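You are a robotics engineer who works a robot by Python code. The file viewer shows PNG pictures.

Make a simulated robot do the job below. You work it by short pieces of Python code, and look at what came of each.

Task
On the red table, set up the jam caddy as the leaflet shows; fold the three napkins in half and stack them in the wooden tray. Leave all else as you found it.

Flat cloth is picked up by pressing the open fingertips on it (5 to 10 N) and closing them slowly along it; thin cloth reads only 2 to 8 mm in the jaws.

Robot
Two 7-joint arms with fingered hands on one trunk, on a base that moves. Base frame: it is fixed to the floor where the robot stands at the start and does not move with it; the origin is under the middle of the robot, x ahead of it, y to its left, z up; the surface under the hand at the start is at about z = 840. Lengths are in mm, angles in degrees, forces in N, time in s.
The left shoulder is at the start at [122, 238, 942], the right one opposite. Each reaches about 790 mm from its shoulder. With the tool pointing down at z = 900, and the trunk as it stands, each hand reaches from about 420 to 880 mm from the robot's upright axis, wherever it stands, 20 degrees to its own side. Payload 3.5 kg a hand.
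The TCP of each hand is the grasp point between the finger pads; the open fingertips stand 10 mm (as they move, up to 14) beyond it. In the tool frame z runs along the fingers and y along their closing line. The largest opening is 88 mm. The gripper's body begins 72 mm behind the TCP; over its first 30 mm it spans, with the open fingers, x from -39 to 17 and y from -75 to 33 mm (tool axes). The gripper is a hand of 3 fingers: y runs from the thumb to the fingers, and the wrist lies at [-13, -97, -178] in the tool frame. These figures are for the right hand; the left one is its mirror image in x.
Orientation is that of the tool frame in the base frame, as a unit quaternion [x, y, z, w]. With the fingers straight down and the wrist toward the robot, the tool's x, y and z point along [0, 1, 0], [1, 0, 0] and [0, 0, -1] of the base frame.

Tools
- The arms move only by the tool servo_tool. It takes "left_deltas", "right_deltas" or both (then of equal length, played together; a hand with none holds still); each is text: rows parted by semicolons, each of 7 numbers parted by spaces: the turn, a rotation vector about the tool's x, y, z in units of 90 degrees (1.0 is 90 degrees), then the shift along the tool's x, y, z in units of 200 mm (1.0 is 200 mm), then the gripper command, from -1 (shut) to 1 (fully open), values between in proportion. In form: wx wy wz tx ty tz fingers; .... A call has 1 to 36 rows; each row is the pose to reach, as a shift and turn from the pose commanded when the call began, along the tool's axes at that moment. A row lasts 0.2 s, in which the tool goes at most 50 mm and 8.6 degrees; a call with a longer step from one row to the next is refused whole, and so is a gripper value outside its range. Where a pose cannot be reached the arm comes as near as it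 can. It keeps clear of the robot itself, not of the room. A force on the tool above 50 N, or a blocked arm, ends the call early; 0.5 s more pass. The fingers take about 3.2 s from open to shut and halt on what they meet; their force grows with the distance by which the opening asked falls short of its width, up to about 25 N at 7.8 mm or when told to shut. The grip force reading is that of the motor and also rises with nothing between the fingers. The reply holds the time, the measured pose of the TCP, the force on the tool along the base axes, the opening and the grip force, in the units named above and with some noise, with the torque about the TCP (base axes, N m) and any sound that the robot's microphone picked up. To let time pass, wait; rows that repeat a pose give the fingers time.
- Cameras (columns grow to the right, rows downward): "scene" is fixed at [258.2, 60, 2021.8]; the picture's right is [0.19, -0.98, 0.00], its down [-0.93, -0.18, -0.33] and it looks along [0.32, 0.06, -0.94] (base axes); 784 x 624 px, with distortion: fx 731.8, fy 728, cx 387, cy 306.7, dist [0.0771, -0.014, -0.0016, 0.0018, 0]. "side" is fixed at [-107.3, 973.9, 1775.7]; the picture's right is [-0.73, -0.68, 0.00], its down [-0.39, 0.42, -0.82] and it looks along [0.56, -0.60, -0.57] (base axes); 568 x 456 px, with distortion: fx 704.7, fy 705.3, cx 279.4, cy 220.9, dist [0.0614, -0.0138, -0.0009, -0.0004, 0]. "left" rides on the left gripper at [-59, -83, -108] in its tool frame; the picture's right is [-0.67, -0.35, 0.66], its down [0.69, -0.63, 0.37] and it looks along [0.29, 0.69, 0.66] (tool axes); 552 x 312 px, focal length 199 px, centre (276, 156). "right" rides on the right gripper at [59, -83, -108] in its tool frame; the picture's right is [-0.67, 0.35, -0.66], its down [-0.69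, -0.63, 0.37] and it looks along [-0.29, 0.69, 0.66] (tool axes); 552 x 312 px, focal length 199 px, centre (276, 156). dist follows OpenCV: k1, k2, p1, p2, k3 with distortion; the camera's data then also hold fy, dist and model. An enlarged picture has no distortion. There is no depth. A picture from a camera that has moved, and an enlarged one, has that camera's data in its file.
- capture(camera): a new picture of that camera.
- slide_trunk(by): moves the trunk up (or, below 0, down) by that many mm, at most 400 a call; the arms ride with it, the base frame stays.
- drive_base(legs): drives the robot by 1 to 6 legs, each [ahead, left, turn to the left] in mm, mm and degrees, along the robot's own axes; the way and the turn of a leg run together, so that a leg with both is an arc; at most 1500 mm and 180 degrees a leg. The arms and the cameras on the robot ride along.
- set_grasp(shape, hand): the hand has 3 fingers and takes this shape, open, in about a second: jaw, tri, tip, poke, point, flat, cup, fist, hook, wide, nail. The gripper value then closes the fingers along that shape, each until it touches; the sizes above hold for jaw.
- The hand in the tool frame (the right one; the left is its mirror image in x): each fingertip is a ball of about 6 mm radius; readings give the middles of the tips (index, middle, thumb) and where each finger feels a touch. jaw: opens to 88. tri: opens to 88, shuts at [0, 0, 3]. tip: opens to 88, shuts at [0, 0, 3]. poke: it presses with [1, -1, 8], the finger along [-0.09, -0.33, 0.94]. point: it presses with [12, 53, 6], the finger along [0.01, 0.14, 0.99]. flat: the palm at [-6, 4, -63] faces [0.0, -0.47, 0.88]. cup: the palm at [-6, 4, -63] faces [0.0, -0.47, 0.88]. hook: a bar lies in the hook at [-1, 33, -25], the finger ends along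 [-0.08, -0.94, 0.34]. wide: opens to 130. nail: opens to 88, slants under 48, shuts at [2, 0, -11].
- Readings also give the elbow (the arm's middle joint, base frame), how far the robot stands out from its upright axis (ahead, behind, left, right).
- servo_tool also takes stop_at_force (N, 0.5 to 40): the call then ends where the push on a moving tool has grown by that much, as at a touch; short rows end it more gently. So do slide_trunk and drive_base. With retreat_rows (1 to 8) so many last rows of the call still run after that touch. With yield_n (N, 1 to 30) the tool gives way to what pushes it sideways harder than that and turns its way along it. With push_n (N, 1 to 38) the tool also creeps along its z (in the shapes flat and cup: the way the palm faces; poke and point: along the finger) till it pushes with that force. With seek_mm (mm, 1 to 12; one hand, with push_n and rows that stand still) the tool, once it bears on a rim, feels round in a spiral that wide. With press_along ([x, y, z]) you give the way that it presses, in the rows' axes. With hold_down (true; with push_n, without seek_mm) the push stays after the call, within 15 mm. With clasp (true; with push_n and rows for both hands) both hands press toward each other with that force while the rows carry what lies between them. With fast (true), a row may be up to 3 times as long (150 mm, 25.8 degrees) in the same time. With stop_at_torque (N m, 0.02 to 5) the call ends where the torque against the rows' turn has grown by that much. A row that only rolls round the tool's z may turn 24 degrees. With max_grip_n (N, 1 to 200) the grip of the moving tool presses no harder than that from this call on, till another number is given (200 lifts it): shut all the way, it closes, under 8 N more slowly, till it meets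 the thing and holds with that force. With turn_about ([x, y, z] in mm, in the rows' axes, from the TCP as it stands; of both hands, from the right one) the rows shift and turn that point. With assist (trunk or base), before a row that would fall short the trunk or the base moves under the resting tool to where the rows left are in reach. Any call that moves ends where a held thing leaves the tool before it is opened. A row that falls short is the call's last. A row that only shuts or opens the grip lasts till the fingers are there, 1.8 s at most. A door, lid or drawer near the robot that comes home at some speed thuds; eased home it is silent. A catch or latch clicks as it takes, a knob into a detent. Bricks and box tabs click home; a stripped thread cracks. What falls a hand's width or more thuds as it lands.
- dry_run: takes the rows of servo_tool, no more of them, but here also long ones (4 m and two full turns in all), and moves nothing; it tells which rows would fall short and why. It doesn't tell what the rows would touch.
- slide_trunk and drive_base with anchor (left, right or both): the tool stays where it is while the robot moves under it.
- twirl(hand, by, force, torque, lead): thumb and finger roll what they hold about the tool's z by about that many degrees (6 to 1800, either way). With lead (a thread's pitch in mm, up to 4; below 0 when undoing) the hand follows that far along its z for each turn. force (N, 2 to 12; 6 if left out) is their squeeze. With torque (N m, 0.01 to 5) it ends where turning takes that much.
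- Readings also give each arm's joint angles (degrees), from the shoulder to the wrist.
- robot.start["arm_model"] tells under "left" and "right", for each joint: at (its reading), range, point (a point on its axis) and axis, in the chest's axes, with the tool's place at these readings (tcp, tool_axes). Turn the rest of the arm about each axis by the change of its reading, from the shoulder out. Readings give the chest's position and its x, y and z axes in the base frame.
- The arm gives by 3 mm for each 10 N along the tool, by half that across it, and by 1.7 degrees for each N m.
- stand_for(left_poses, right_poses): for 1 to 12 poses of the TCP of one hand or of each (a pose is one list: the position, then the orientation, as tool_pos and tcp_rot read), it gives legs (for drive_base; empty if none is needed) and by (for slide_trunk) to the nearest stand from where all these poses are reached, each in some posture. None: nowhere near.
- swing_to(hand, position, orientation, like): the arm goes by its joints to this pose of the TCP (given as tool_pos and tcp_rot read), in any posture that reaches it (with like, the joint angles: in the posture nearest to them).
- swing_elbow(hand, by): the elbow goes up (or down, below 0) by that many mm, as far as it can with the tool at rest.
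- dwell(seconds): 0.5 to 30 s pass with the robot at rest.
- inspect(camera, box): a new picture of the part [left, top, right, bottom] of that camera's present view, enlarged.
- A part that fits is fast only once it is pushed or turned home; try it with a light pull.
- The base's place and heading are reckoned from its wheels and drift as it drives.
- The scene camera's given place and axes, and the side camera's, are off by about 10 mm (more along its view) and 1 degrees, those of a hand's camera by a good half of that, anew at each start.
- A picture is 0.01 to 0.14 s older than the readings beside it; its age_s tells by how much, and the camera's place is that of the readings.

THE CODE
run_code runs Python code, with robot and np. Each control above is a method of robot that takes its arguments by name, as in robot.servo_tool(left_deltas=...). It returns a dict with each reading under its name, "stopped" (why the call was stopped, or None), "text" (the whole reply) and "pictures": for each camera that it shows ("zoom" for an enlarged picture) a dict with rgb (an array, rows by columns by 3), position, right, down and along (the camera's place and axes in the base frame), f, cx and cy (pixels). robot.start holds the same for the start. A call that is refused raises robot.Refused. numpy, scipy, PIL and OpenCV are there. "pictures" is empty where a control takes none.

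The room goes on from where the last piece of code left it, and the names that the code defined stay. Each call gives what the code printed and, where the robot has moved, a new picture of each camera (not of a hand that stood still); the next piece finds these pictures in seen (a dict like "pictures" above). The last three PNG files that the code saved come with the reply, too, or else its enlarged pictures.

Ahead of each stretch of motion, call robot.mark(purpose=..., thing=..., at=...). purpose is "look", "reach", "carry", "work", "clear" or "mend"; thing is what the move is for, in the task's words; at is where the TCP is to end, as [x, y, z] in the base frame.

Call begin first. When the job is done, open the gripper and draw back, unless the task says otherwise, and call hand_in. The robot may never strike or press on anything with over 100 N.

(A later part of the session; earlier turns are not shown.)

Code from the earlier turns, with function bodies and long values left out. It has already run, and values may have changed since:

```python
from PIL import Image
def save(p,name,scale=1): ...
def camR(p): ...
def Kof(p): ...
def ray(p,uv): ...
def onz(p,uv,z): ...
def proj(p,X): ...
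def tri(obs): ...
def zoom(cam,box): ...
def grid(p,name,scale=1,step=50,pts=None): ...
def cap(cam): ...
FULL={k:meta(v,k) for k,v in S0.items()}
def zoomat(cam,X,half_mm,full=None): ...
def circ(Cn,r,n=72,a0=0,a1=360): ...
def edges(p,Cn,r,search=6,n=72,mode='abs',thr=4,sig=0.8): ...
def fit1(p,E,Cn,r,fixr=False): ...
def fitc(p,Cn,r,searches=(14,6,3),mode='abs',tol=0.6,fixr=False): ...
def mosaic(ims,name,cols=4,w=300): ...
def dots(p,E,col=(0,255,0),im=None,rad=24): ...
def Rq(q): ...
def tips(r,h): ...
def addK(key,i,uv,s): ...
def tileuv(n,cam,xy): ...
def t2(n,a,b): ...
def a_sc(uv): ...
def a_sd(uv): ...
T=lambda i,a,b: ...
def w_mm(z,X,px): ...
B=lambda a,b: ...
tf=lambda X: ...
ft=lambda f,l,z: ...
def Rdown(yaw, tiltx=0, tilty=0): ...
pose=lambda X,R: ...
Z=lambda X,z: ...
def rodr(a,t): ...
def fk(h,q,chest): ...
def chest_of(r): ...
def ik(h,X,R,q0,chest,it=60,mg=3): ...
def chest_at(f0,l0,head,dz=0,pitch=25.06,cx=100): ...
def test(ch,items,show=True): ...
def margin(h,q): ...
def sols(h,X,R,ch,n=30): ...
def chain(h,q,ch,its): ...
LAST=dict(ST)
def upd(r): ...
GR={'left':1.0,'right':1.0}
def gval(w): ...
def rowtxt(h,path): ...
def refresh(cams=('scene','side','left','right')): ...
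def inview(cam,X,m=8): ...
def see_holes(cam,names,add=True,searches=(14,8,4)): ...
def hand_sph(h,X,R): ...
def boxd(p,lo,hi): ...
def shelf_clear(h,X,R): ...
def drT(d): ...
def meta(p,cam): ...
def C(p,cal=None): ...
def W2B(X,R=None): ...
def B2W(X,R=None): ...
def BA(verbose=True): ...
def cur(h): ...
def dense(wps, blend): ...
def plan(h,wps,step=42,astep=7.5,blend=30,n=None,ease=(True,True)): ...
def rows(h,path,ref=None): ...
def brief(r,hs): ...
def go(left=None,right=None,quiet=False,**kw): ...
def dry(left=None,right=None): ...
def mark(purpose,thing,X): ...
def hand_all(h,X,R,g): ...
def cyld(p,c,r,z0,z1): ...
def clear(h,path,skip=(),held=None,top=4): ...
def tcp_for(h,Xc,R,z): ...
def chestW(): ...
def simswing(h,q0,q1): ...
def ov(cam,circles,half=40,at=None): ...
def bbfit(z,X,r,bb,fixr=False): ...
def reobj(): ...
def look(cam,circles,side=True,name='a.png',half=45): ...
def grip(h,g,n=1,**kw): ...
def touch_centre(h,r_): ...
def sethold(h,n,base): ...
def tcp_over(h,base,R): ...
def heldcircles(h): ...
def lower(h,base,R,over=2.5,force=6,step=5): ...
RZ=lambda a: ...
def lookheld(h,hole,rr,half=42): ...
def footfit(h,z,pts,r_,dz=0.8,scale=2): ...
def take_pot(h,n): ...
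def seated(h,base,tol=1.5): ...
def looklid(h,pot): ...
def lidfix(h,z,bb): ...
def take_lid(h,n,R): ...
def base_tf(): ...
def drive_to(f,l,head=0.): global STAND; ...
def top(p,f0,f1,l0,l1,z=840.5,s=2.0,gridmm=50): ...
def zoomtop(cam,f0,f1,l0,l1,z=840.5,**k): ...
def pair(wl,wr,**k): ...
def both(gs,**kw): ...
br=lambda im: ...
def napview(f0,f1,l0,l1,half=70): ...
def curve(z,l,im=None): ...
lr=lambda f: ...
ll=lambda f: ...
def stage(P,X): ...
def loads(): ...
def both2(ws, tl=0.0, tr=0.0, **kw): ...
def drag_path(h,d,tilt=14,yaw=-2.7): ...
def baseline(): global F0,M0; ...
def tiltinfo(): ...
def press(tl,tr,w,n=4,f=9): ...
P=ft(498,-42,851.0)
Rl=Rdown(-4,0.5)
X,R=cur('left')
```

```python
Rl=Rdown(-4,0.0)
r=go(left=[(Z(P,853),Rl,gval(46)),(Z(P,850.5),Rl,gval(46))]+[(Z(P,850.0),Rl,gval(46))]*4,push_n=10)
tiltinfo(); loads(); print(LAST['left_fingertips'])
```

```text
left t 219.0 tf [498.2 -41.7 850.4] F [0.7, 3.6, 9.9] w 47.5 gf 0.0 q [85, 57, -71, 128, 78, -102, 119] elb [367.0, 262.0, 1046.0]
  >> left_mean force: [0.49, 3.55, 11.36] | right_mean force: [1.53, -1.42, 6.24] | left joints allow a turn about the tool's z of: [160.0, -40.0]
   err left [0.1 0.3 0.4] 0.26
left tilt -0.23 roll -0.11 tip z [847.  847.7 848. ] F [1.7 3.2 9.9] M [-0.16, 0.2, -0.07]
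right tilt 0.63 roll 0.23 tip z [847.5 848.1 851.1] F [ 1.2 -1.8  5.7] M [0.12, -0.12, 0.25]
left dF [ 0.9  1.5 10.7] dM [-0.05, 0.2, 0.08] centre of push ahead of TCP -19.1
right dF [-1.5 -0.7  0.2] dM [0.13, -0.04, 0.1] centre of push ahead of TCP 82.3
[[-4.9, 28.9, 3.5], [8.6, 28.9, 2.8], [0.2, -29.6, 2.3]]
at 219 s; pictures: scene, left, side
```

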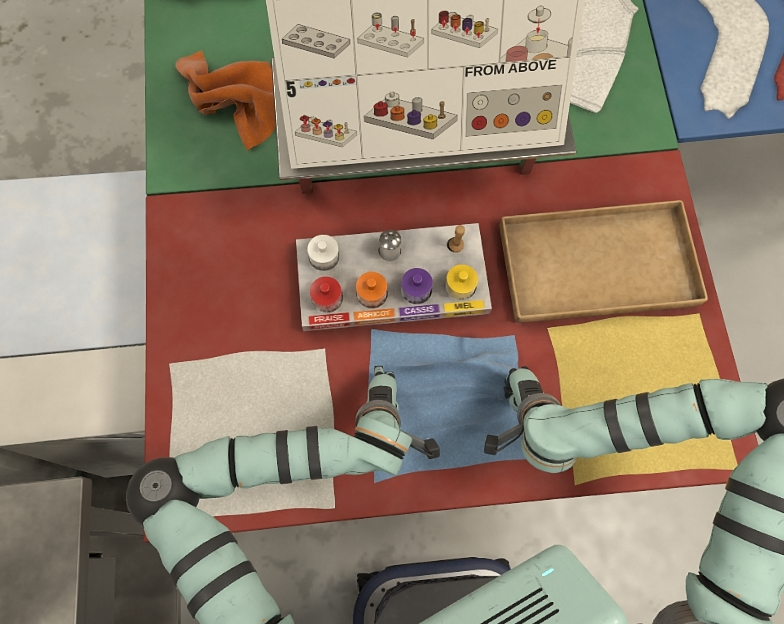

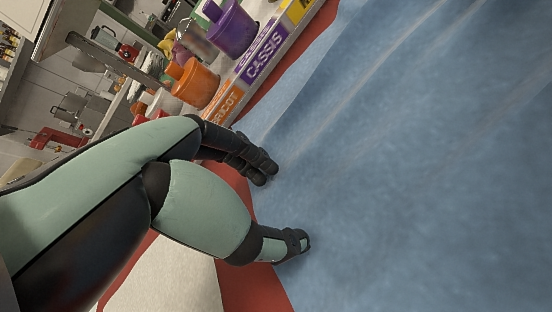

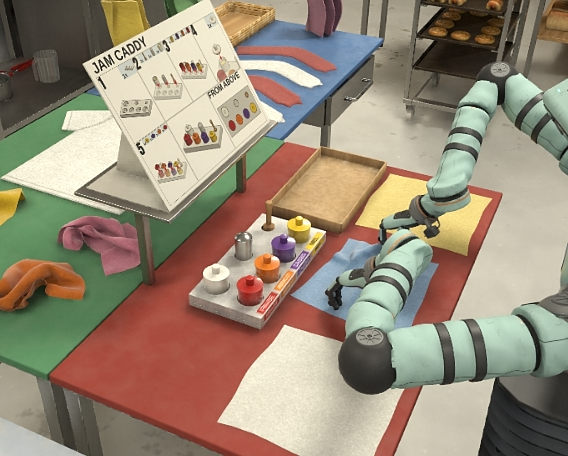

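```python
def pinch_rows(tilt,dz,n=11):
    return '; '.join('%.5f 0 0 0 0 %.5f -1'%(tilt/90*min(1,(i+1)/2),dz/200*(i+1)/n) for i in range(n))
r=upd(robot.servo_tool(left_deltas=pinch_rows(0.5,1.2))); GR['left']=-1
brief(r,['left','right']); tiltinfo(); print(LAST['left_fingertips'])
napview(330,680,-330,40,70)
```

```text
left t 222.4 tf [500.  -42.5 850.2] F [2.9, 0.4, 6.5] w 0.0 gf 0.0 q [85, 57, -71, 127, 78, -102, 119] elb [368.0, 260.0, 1047.0]
right t 222.4 tf [ 485.6 -251.8  851.5] F [-0.8, 0.4, 2.6] w 0.0 gf 25.4 q [116, 58, -106, 131, -151, 84, -92] elb [368.0, -512.0, 1169.0]
STOPPED stopped in row 11 (left hand): the held thing left the tool; the commanded pose is now the measured one
  >> left joints allow a turn about the tool's z of: [160.0, -40.0] | stopped in row 11 (left hand): the held thing left the tool; the commanded pose is now the measured one
left tilt 0.23 roll 0.11 tip z [847.2 847.  848.5] F [ 2.9 -0.5  6.5] M [0.0, -0.09, 0.07]
right tilt 0.7 roll 0.32 tip z [847.9 848.5 851.5] F [-0.6  0.6  2.6] M [-0.05, -0.23, 0.15]
[[-6.1, 1.8, 3.0], [9.6, 8.0, 3.2], [2.1, 3.8, 1.7]]
at 223 s; pictures: scene, left, side, a.png, b.png
```

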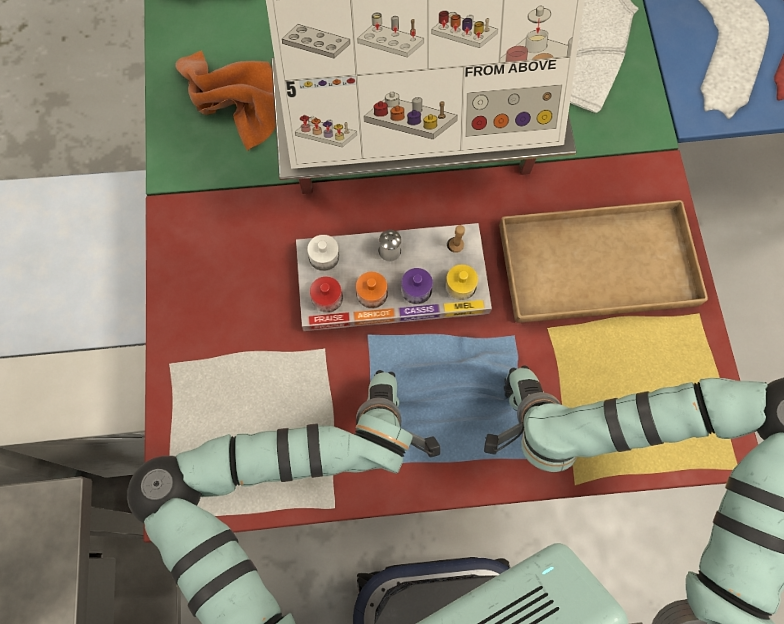

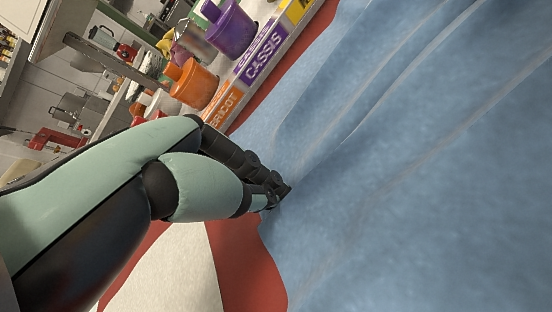

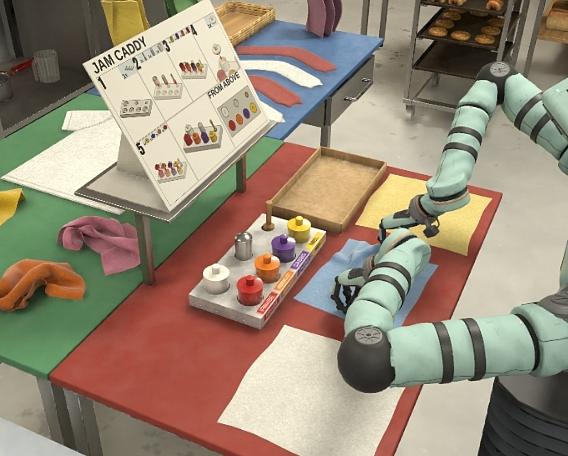

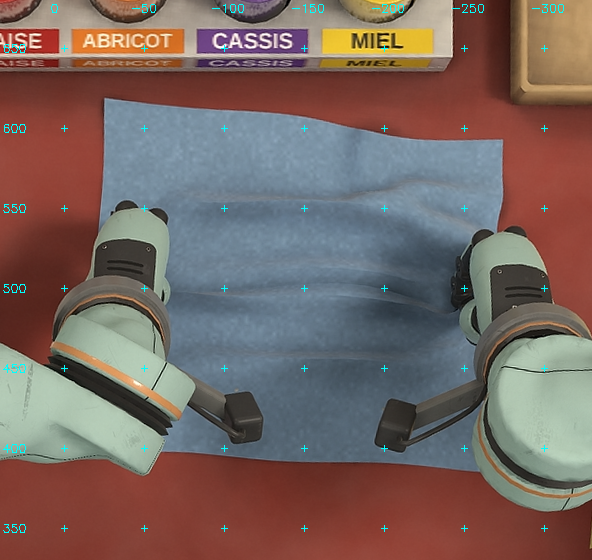

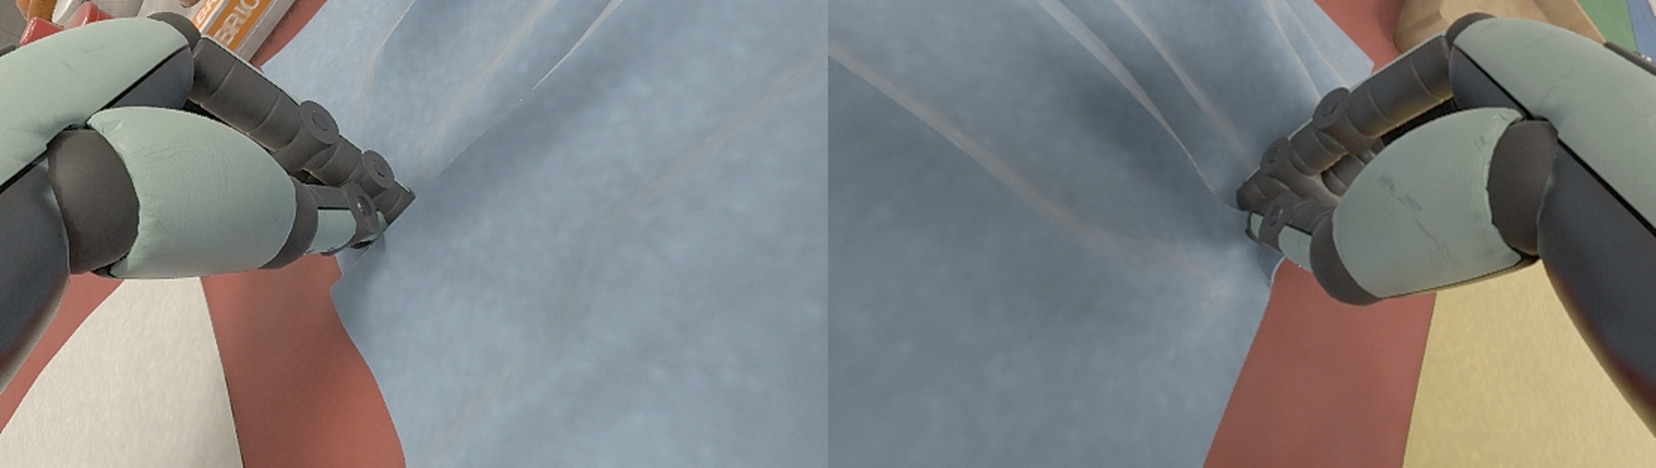

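```python
refresh()
ims=[]
for cam,h,half in (('left','left',30),('right','right',30),('side','left',45),('side','right',45)):
    try:
        z=zoomat(cam,cur(h)[0]-[0,0,3],half)['rgb']; ims.append(np.array(Image.fromarray(br(z)).resize((800,500),Image.LANCZOS)))
    except Exception as e: print(cam,e)
Image.fromarray(np.vstack([np.hstack(ims[:2]),np.hstack(ims[2:])])).save('a.png')
Image.fromarray(br(np.hstack([FULL['left']['rgb'],FULL['right']['rgb']]))).resize((1656,468),Image.LANCZOS).save('b.png')
print(LAST['text'])
```

```text
clock: 222.4
left_tool_pos: [491.8, 105.9, 850.2]
left_tcp_rot: [0.623, 0.782, -0.001, -0.002]
left_wrist_force: [2.9, 0.4, 6.5]
left_moment: [0.03, -0.09, 0.07]
left_gripper_width: 0.0
left_gripper_force: 0.0
left_shape: jaw
left_fingertips: [[-6.1, 1.8, 3.0], [9.6, 8.0, 3.2], [2.1, 3.8, 1.7]]
left_joint angles: [85.4, 56.6, -70.9, 127.2, 78.4, -102.3, 119.0]
left_elbow: [275.0, 357.0, 1047.0]
right_tool_pos: [539.2, -98.5, 851.5]
right_tcp_rot: [0.623, 0.783, -0.003, -0.006]
right_wrist_force: [-0.8, 0.4, 2.6]
right_moment: [0.02, -0.23, 0.15]
right_gripper_width: 0.0
right_gripper_force: 25.4
right_shape: jaw
right_fingertips: [[7.1, 4.9, 3.6], [-6.7, 4.2, 2.9], [1.4, -0.1, 0.0]]
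right_joint angles: [116.2, 58.5, -106.0, 130.7, -151.3, 83.8, -91.5]
right_elbow: [502.0, -381.0, 1169.0]
left joints allow a turn about the tool's z of: [160.0, -40.0]
trunk travel left (down, up): [-148.0, 306.0]
robot x, y, heading: [52.5, -124.4, 17.1]
stands out: [530.0, 260.0, 460.0, 440.0]
chest position: [95.3, -117.0, 1065.1]
chest axes: [[0.9262, 0.2842, -0.2477], [-0.2933, 0.956, 0.0002], [0.2369, 0.0725, 0.9688]]
stopped in row 11 (left hand): the held thing left the tool; the commanded pose is now the measured one
at 223 s; pictures: a.png, b.png
```

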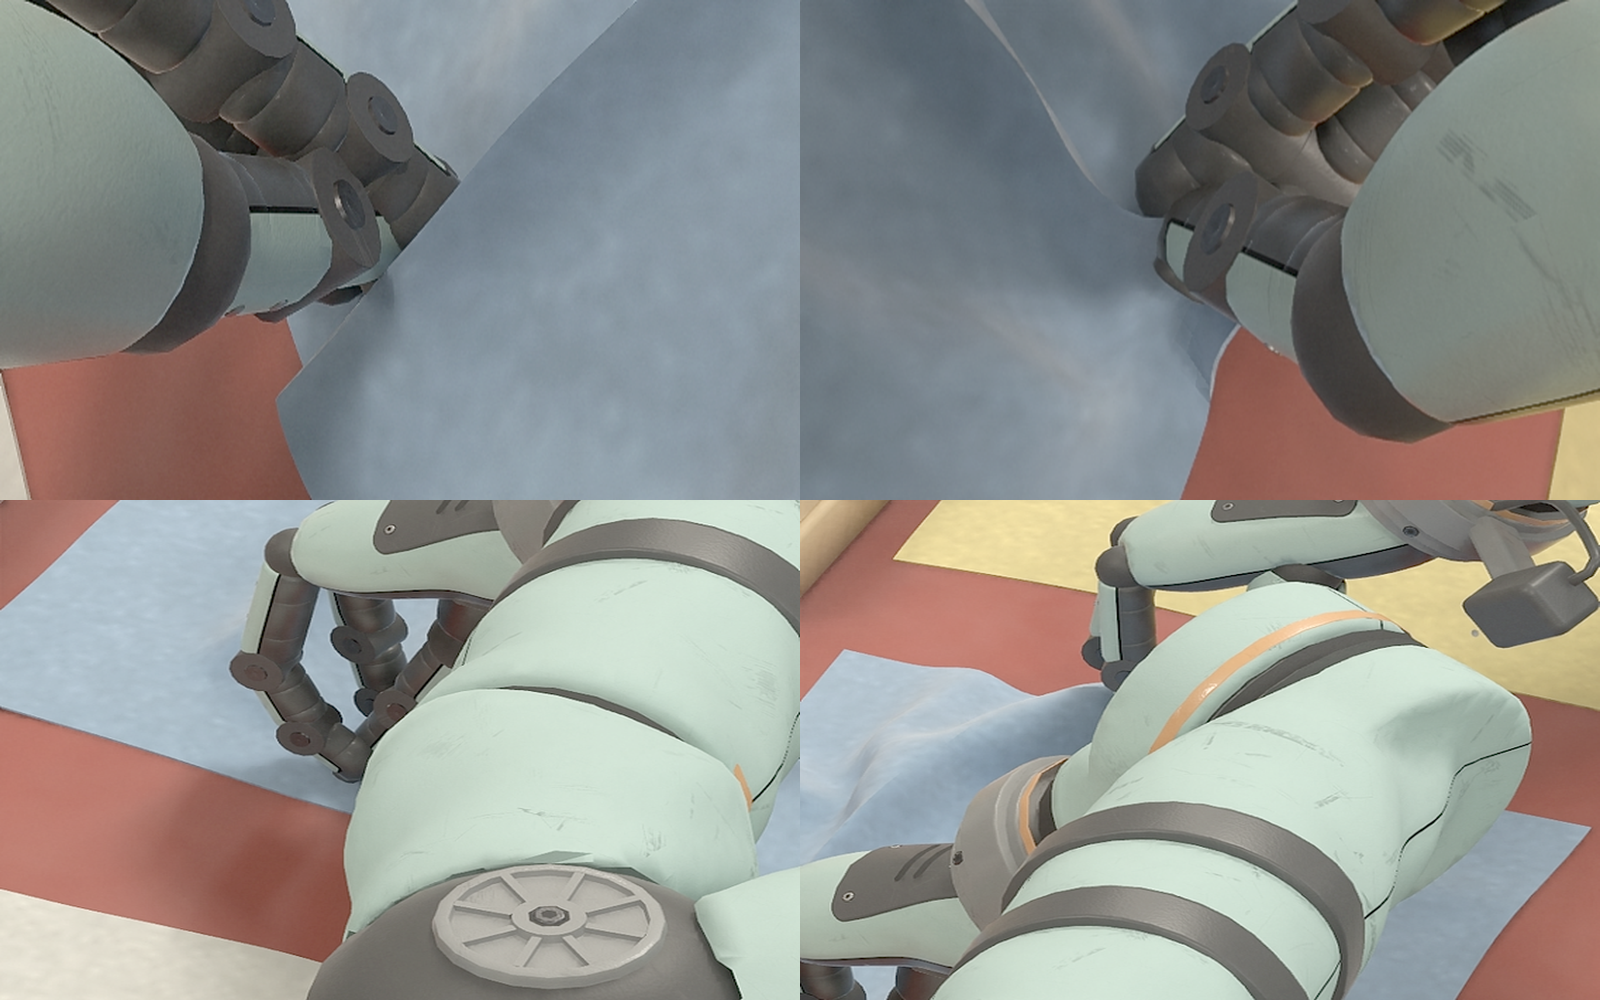

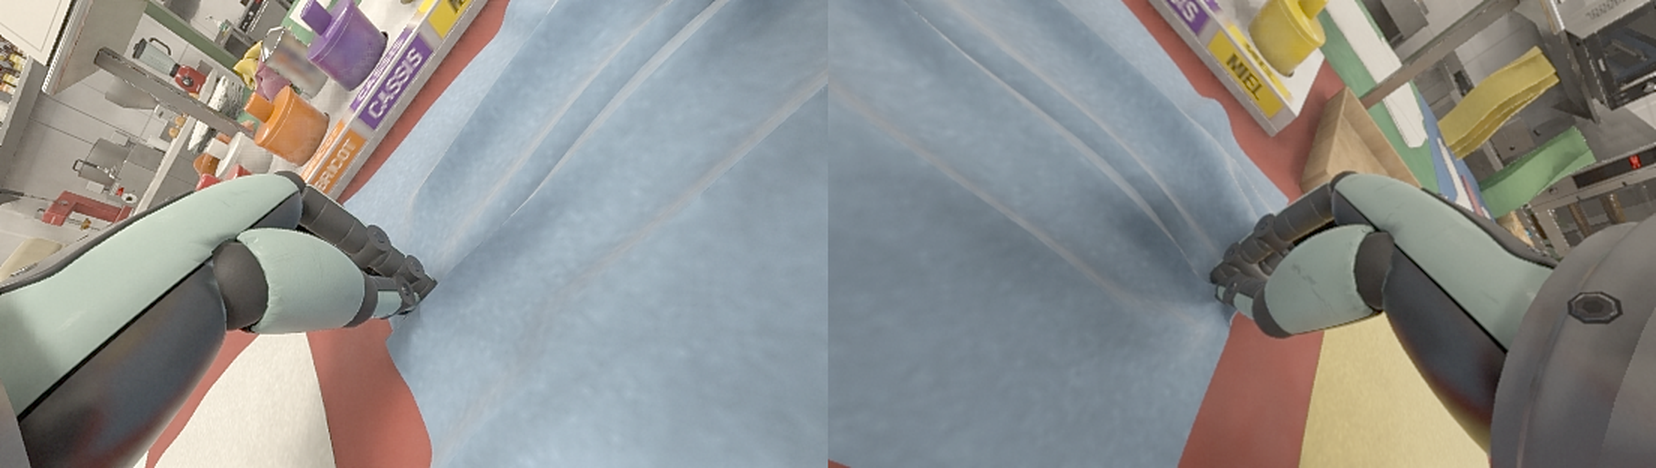

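```python
X,R=cur('left'); P=ft(496,-42,850.3); Rl=Rdown(-4,0.0)
mark('mend','blue napkin',P)
r=go(left=[(Z(X,866),Rl,gval(0.0)),(Z(P,868),Rl,gval(32)),(Z(P,868),Rl,gval(32)),(Z(P,867),Rl,gval(32))])
print(LAST['left_fingertips']); baseline()
napview(330,680,-330,40,45)
```

```text
left t 223.8 tf [494.9 -41.4 865.1] F [2.1, 0.9, -0.7] w 30.2 gf 0.0 q [88, 58, -70, 129, 82, -104, 120] elb [367.0, 263.0, 1058.0]
  >> left joints allow a turn about the tool's z of: [150.0, -40.0]
   err left [-1.3  0.3 -1.9] 0.42
[[-5.1, 22.1, 3.0], [9.4, 22.2, 2.9], [0.1, -22.9, 2.9]]
{'left': array([0.2, 0.3, 0.1]), 'right': array([ 0. , -0.2,  0.1])} [[-5.1, 22.1, 3.0], [9.4, 22.2, 2.9], [0.1, -22.9, 2.9]] [[7.1, 4.9, 3.6], [-6.7, 4.2, 2.9], [1.4, -0.1, 0.0]]
at 224 s; pictures: scene, left, side, a.png, b.png
```

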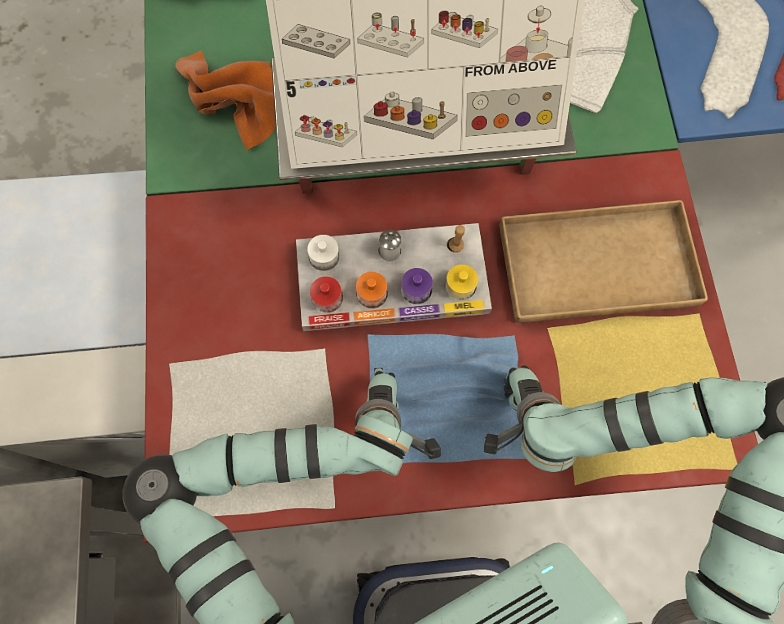

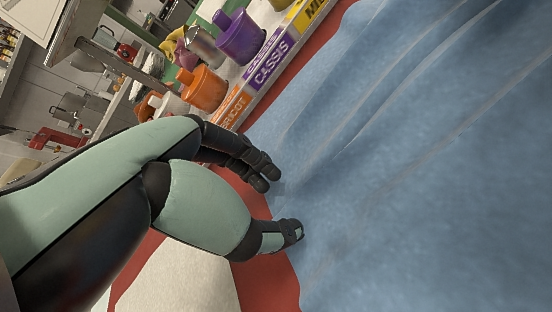

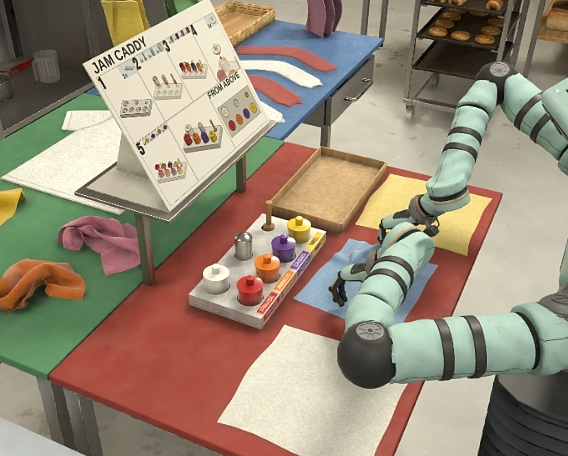

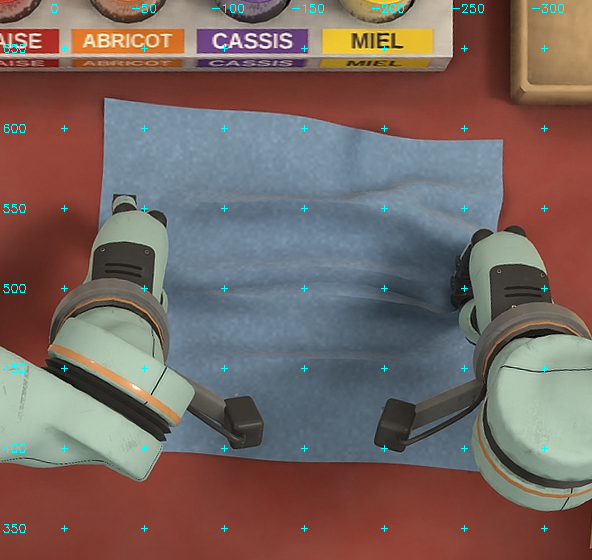

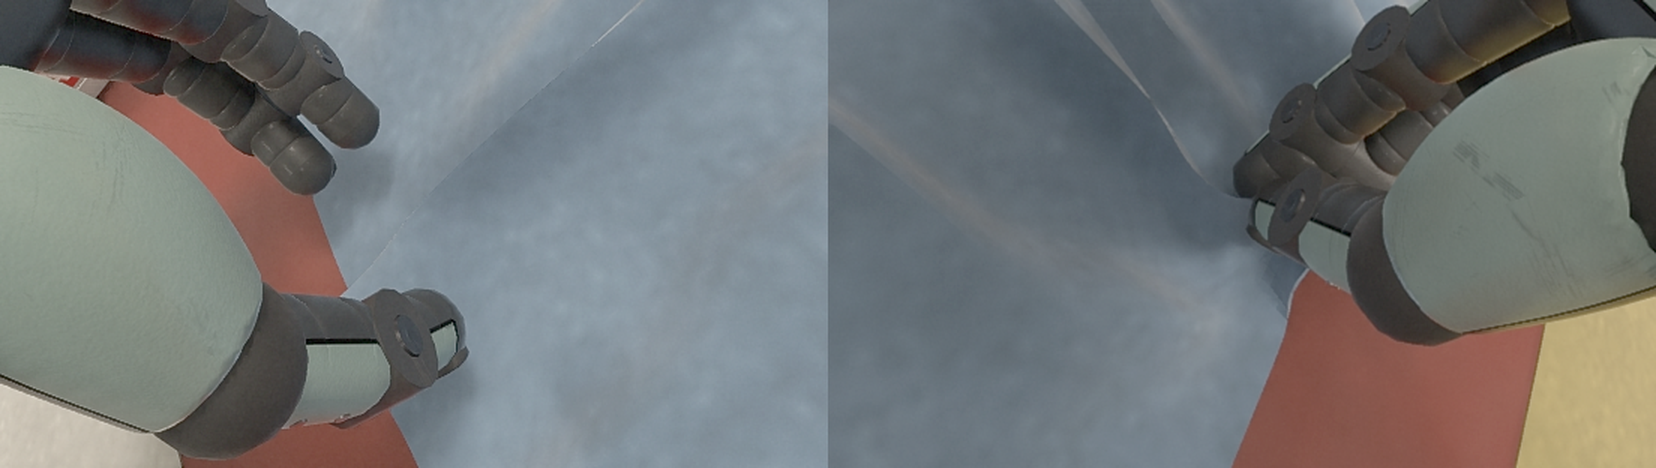

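```python
P=ft(497,-43,850.3)
r=go(left=[(Z(P,858),Rl,gval(32)),(Z(P,852.5),Rl,gval(32))]+[(Z(P,850.5),Rl,gval(32))]*3,push_n=8)
tiltinfo(); loads()
def pinch_rows(tilt,dz,w,n=8):
    return '; '.join('%.5f 0 0 0 0 %.5f %.3f'%(tilt/90*min(1,(i+1)/2),dz/200*(i+1)/n,gval(w)) for i in range(n))
r=upd(robot.servo_tool(left_deltas=pinch_rows(0.,0.8,4))); GR['left']=gval(4)
brief(r,['left','right']); tiltinfo(); print(LAST['left_fingertips'])
napview(330,680,-330,40,35)
```

```text
left t 225.3 tf [497.  -43.4 850.2] F [0.5, 1.9, 9.4] w 31.7 gf 0.0 q [85, 56, -71, 128, 78, -103, 120] elb [368.0, 260.0, 1046.0]
  >> left_mean force: [0.6, 2.32, 9.74] | right_mean force: [-0.12, 0.67, 2.24] | left joints allow a turn about the tool's z of: [160.0, -40.0]
   err left [ 0.1 -0.3 -0.3] 0.0
left tilt -0.0 roll 0.0 tip z [847.2 847.3 847.3] F [1.  1.7 9.4] M [-0.07, 0.43, -0.08]
right tilt 0.7 roll 0.32 tip z [848.  848.6 851.6] F [0.1 0.6 2.1] M [-0.1, -0.23, 0.09]
left dF [-1.2  1.4 10.1] dM [-0.34, 0.16, -0.18] centre of push ahead of TCP -15.5
right dF [0.5 0.3 0.1] dM [-0.06, -0.02, -0.02] centre of push ahead of TCP 47.1
left t 228.4 tf [497.3 -43.3 849.9] F [0.1, 3.6, 8.0] w 4.7 gf 4.3 q [85, 56, -71, 128, 78, -103, 120] elb [368.0, 260.0, 1046.0]
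right t 228.4 tf [ 485.6 -251.6  851.6] F [0.0, 1.0, 1.7] w 0.0 gf 24.6 q [116, 58, -106, 131, -151, 84, -92] elb [368.0, -512.0, 1169.0]
  >> left joints allow a turn about the tool's z of: [160.0, -40.0]
left tilt -0.18 roll 0.14 tip z [846.6 847.  848.5] F [1.2 3.4 8. ] M [-0.05, 0.18, 0.04]
right tilt 0.71 roll 0.16 tip z [848.  848.6 851.6] F [0.3 1.  1.7] M [-0.15, -0.22, 0.04]
[[-5.2, 9.0, 3.3], [9.0, 4.8, 2.9], [-0.6, -3.9, 1.4]]
at 228 s; pictures: scene, left, side, a.png, b.png
```

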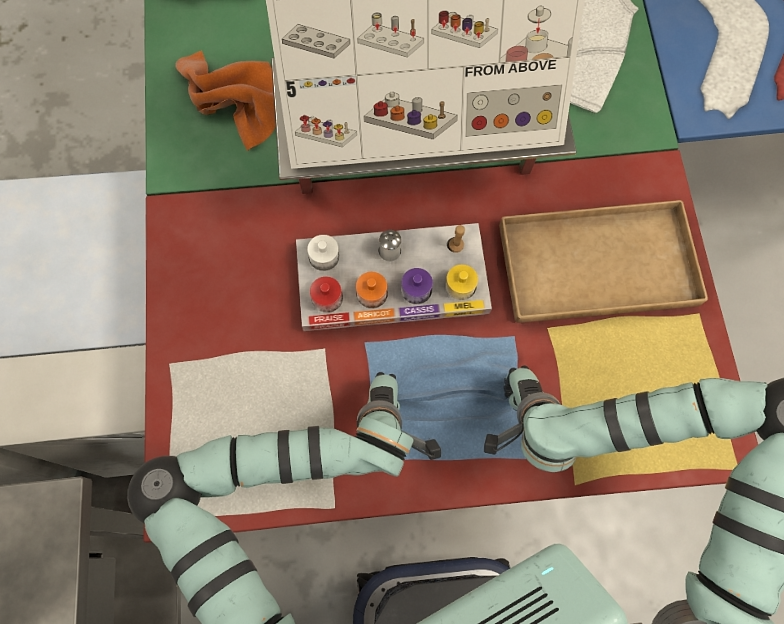

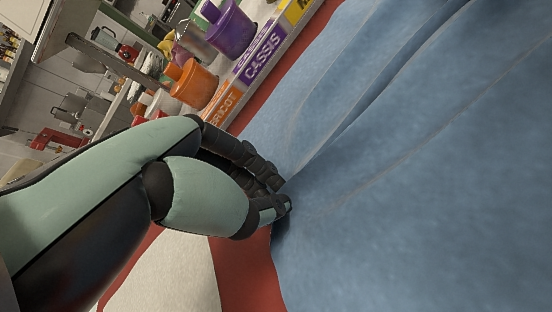

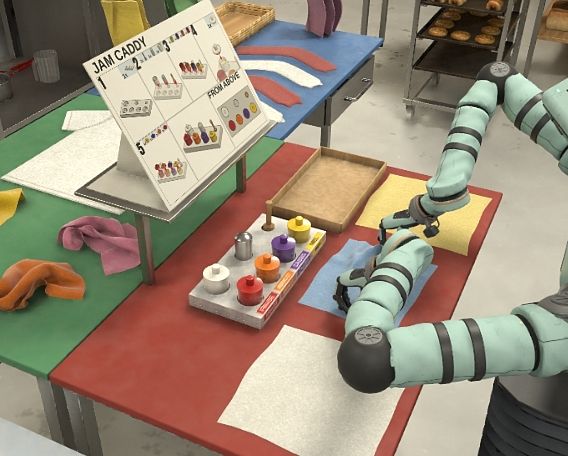

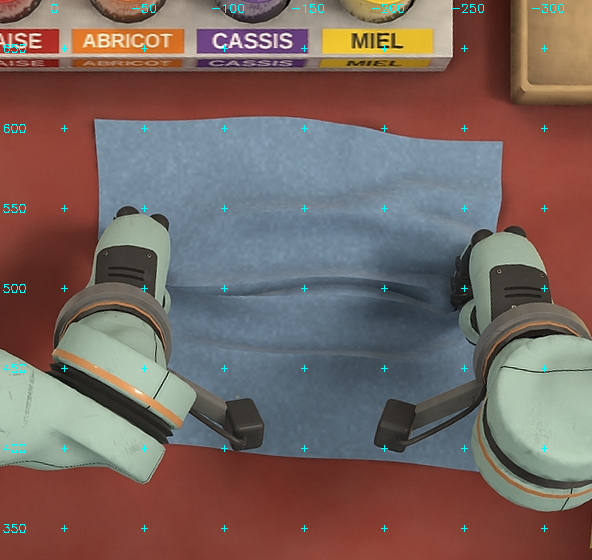

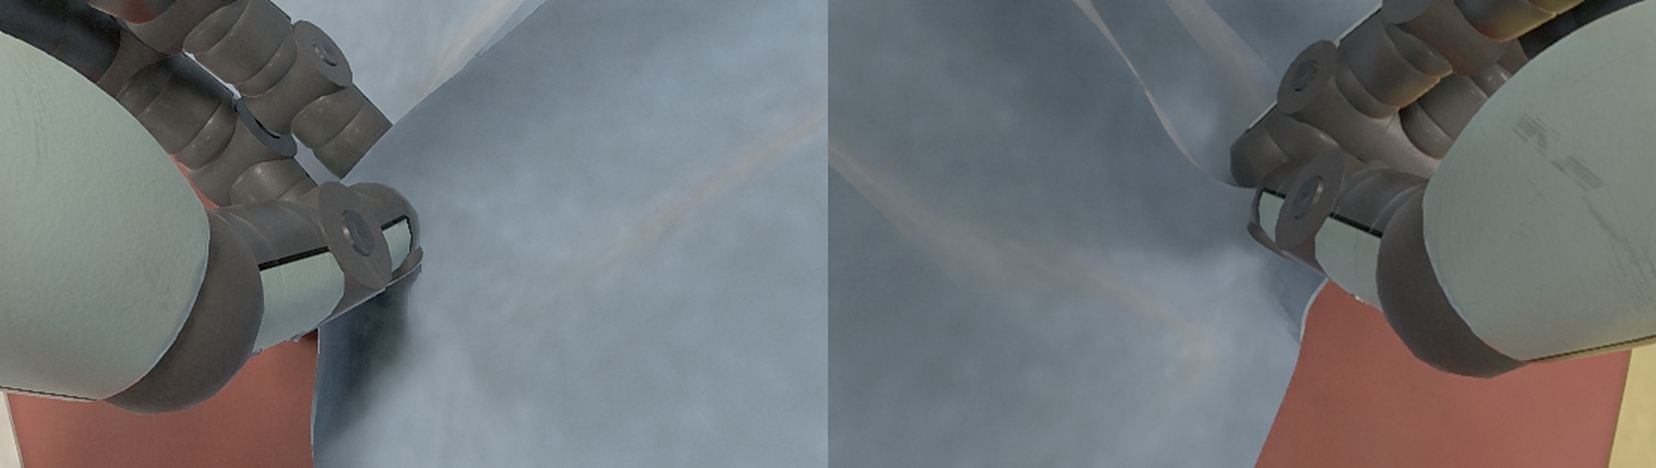

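```python
XL,RL=cur('left'); XR,RR=cur('right')
mark('work','blue napkin',Z(XL,1000))
pl=[(Z(XL,z),RL,GR['left']) for z in (857,865,875,888,900)]; pr=[(Z(XR,z),RR,-1) for z in (855,863,873,886,898)]
r=go(left=pl,right=pr)
print(LAST['left_fingertips'],LAST['right_fingertips'])
napview(330,680,-330,40,60)
```

```text
left t 229.9 tf [497.2 -42.8 897. ] F [1.3, 1.2, -1.4] w 4.3 gf 0.5 q [92, 59, -68, 129, 88, -105, 120] elb [368.0, 261.0, 1080.0]
right t 229.9 tf [ 485.2 -251.5  897.6] F [0.1, -0.6, -0.4] w 0.0 gf 25.1 q [122, 62, -103, 132, -143, 85, -97] elb [353.0, -520.0, 1196.0]
  >> left joints allow a turn about the tool's z of: [140.0, -40.0] | right joints allow a turn about the tool's z of: [320.0, -60.0]
   err left [-0.3  0.4 -3. ] 0.25
   err right [-0.4 -0.  -0.4] 0.16
[[-5.3, 11.5, 3.3], [9.0, 4.8, 2.9], [-0.5, -5.5, 1.5]] [[7.6, 4.7, 4.3], [-6.7, 4.2, 2.9], [1.4, -0.1, 0.0]]
at 230 s; pictures: scene, right, left, side, a.png, b.png
```

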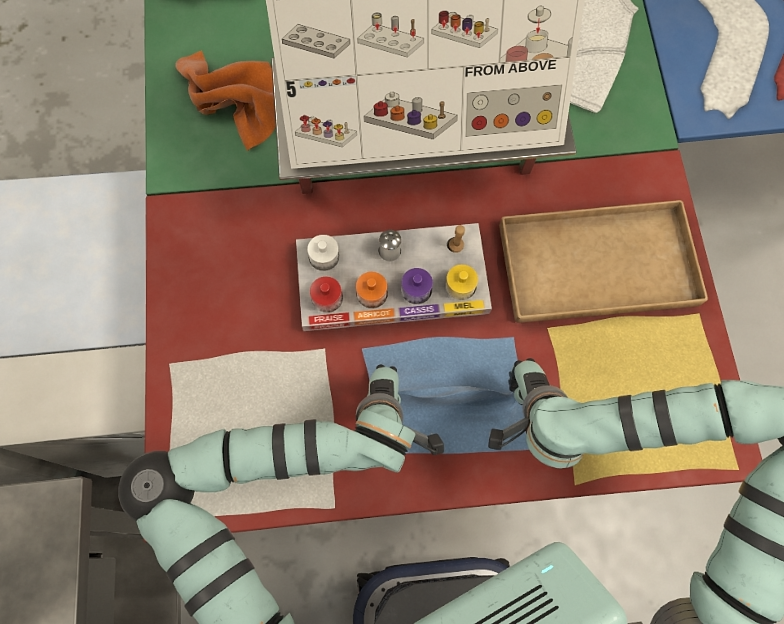

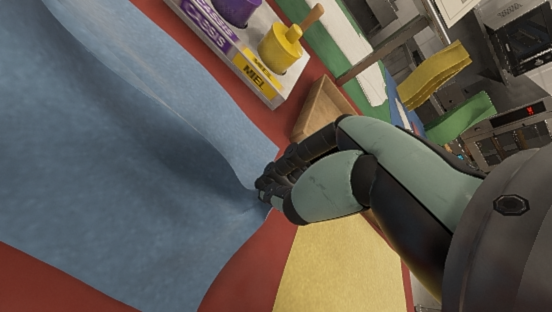

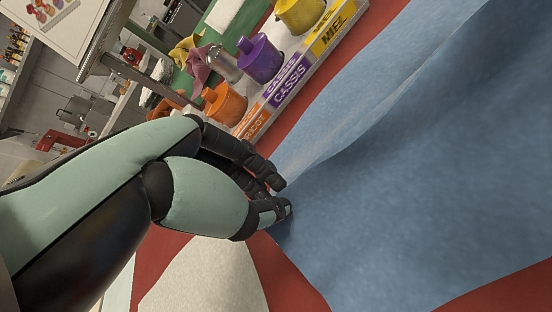

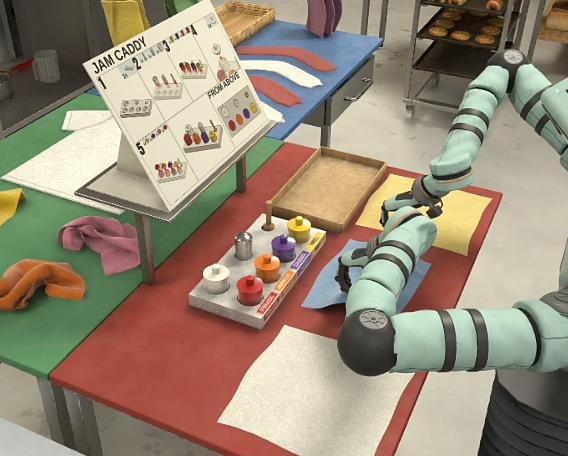

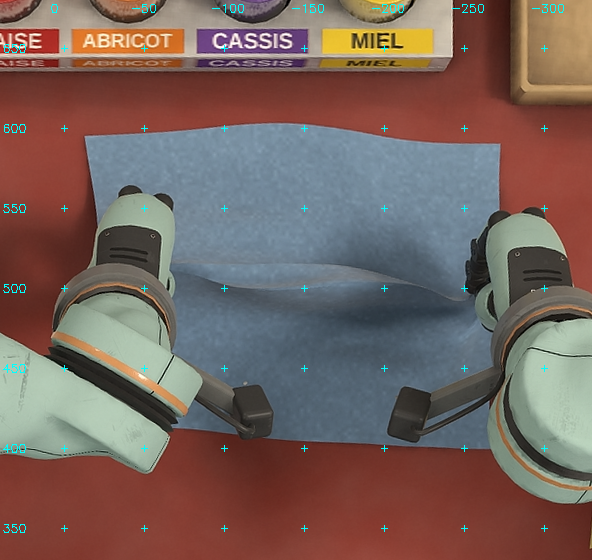

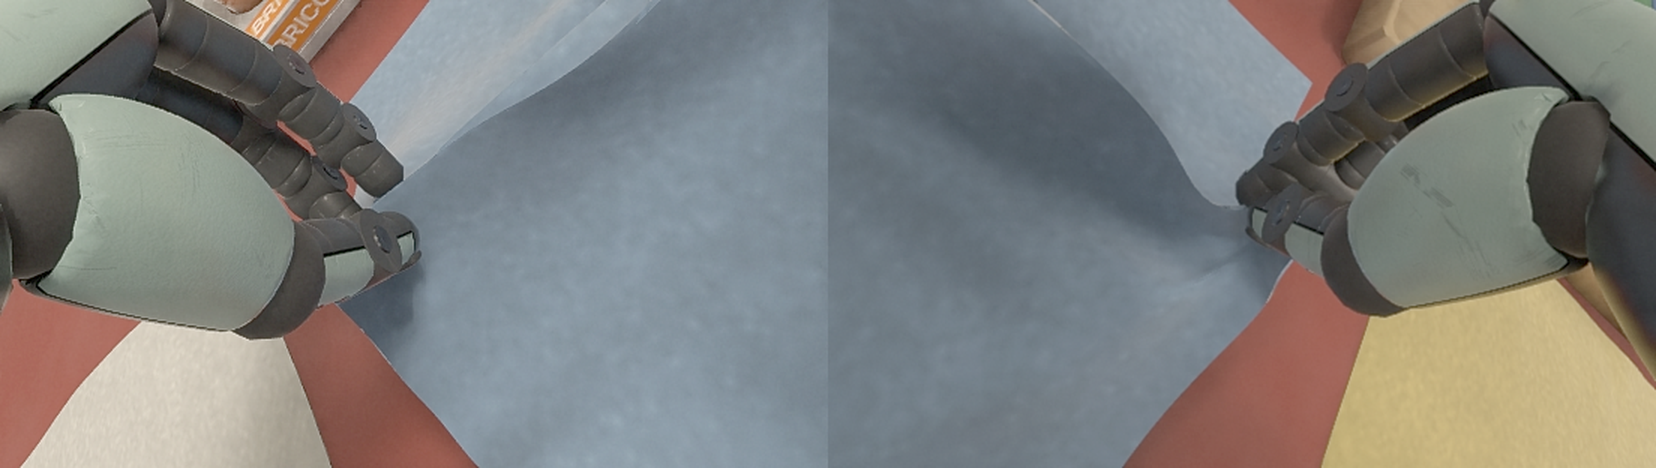

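```python
XL,RL=cur('left'); XR,RR=cur('right')
gl=gval(0.85)
pl=[(Z(XL,z),RL,gl) for z in (898,901,906,914,922)]; pr=[(Z(XR,z),RR,-1) for z in (898,901,906,914,922)]
r=go(left=pl,right=pr,max_grip_n=12)
print(LAST['left_fingertips'],LAST['right_fingertips'])
napview(330,680,-330,40,60)
```

```text
left t 231.7 tf [497.1 -42.9 921.9] F [1.2, 1.4, -1.9] w 2.9 gf 11.7 q [95, 60, -67, 128, 92, -106, 120] elb [367.0, 262.0, 1097.0]
right t 231.7 tf [ 485.5 -251.5  922.1] F [0.1, 0.3, 0.0] w 0.0 gf 12.3 q [125, 64, -101, 131, -139, 86, -100] elb [343.0, -523.0, 1208.0]
  >> left joints allow a turn about the tool's z of: [140.0, -90.0] | right joints allow a turn about the tool's z of: [320.0, -60.0]
   err left [ 0.  -0.1 -0.1] 0.0
   err right [0.3 0.1 0.1] 0.09
[[-4.3, 7.9, 1.5], [8.5, 4.4, 3.1], [-1.8, -2.8, 0.1]] [[6.8, 6.0, 4.3], [-9.9, 3.6, 3.0], [0.3, -1.2, 1.6]]
at 232 s; pictures: scene, right, left, side, a.png, b.png
```

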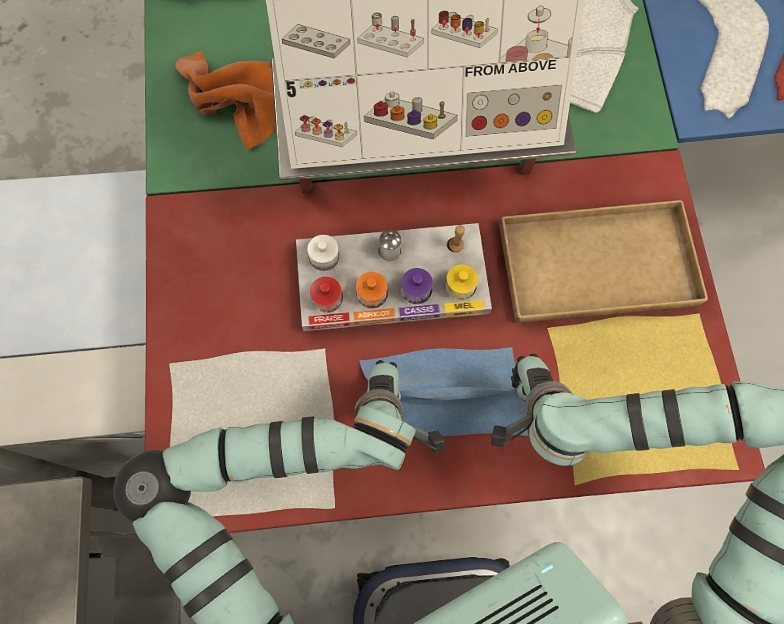

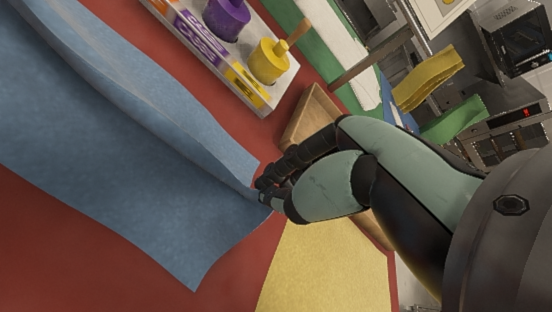

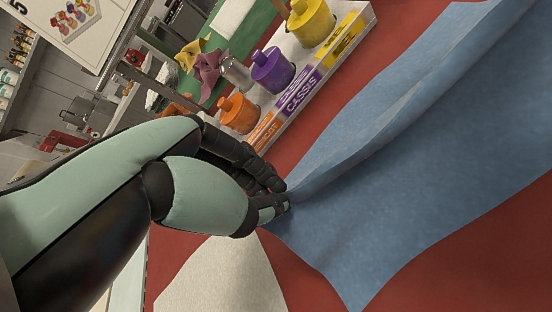

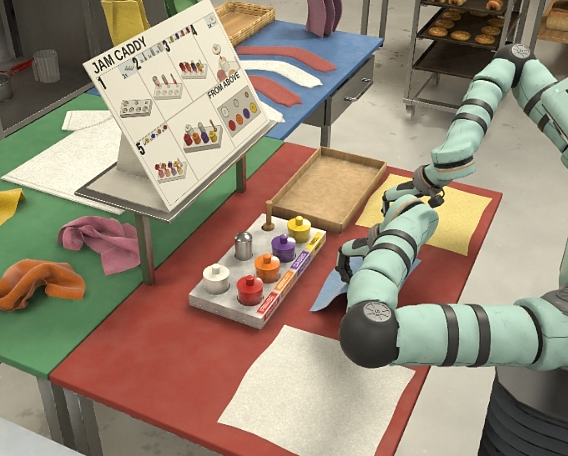

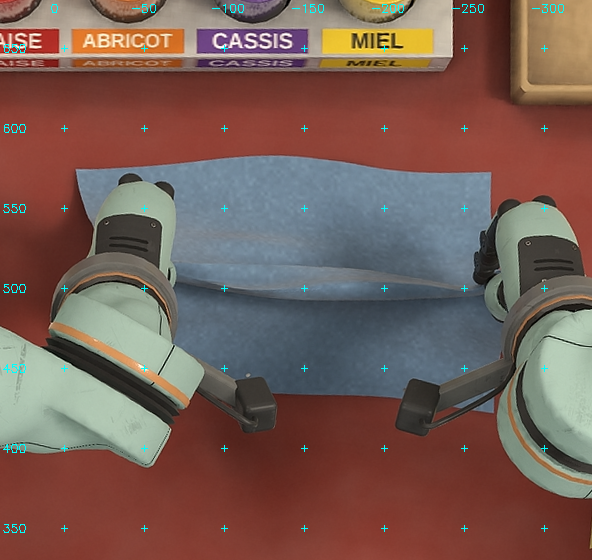

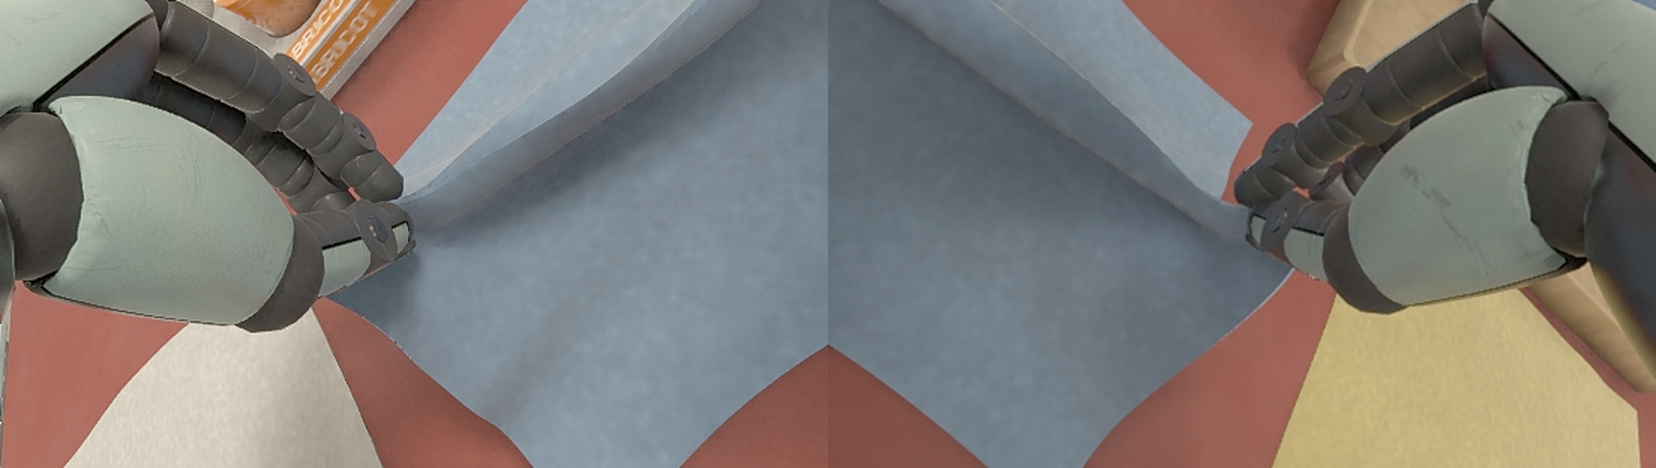

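```python
PLh,PRh=ft(491,-42.6,1005),ft(491,-251.8,1005)
mark('work','blue napkin',PLh)
pl,pr=pair([(PLh,Rdown(0,0))],[(PRh,Rdown(0,0))],step=16)
r=go(left=pl,right=pr)
print(LAST['left_fingertips'],LAST['right_fingertips'])
refresh()
z=zoomat('side',ft(491,-147,930),190)['rgb']; Image.fromarray(br(z)).save('a.png')
Image.fromarray(br(np.hstack([FULL['left']['rgb'],FULL['right']['rgb']]))).resize((1656,468),Image.LANCZOS).save('b.png')
```

```text
left t 233.9 tf [ 490.8  -42.6 1005.2] F [2.4, 2.2, -1.9] w 2.9 gf 12.5 q [109, 63, -66, 126, 110, -112, 124] elb [359.0, 255.0, 1159.0]
right t 233.9 tf [ 490.5 -252.1 1004.6] F [0.5, 0.4, -0.3] w 0.0 gf 11.4 q [133, 69, -96, 127, -126, 86, -115] elb [313.0, -537.0, 1240.0]
  >> left joints allow a turn about the tool's z of: [120.0, -80.0] | right joints allow a turn about the tool's z of: [330.0, -40.0]
   err left [-0.1 -0.1  0.2] 0.39
   err right [-0.4 -0.4 -0.4] 0.22
[[-4.3, 7.9, 1.5], [8.5, 4.4, 3.1], [-1.8, -2.8, 0.1]] [[7.6, 5.5, 2.9], [-9.3, 4.0, 2.2], [0.4, -1.1, 0.5]]
at 235 s; pictures: scene, right, left, side, a.png, b.png
```

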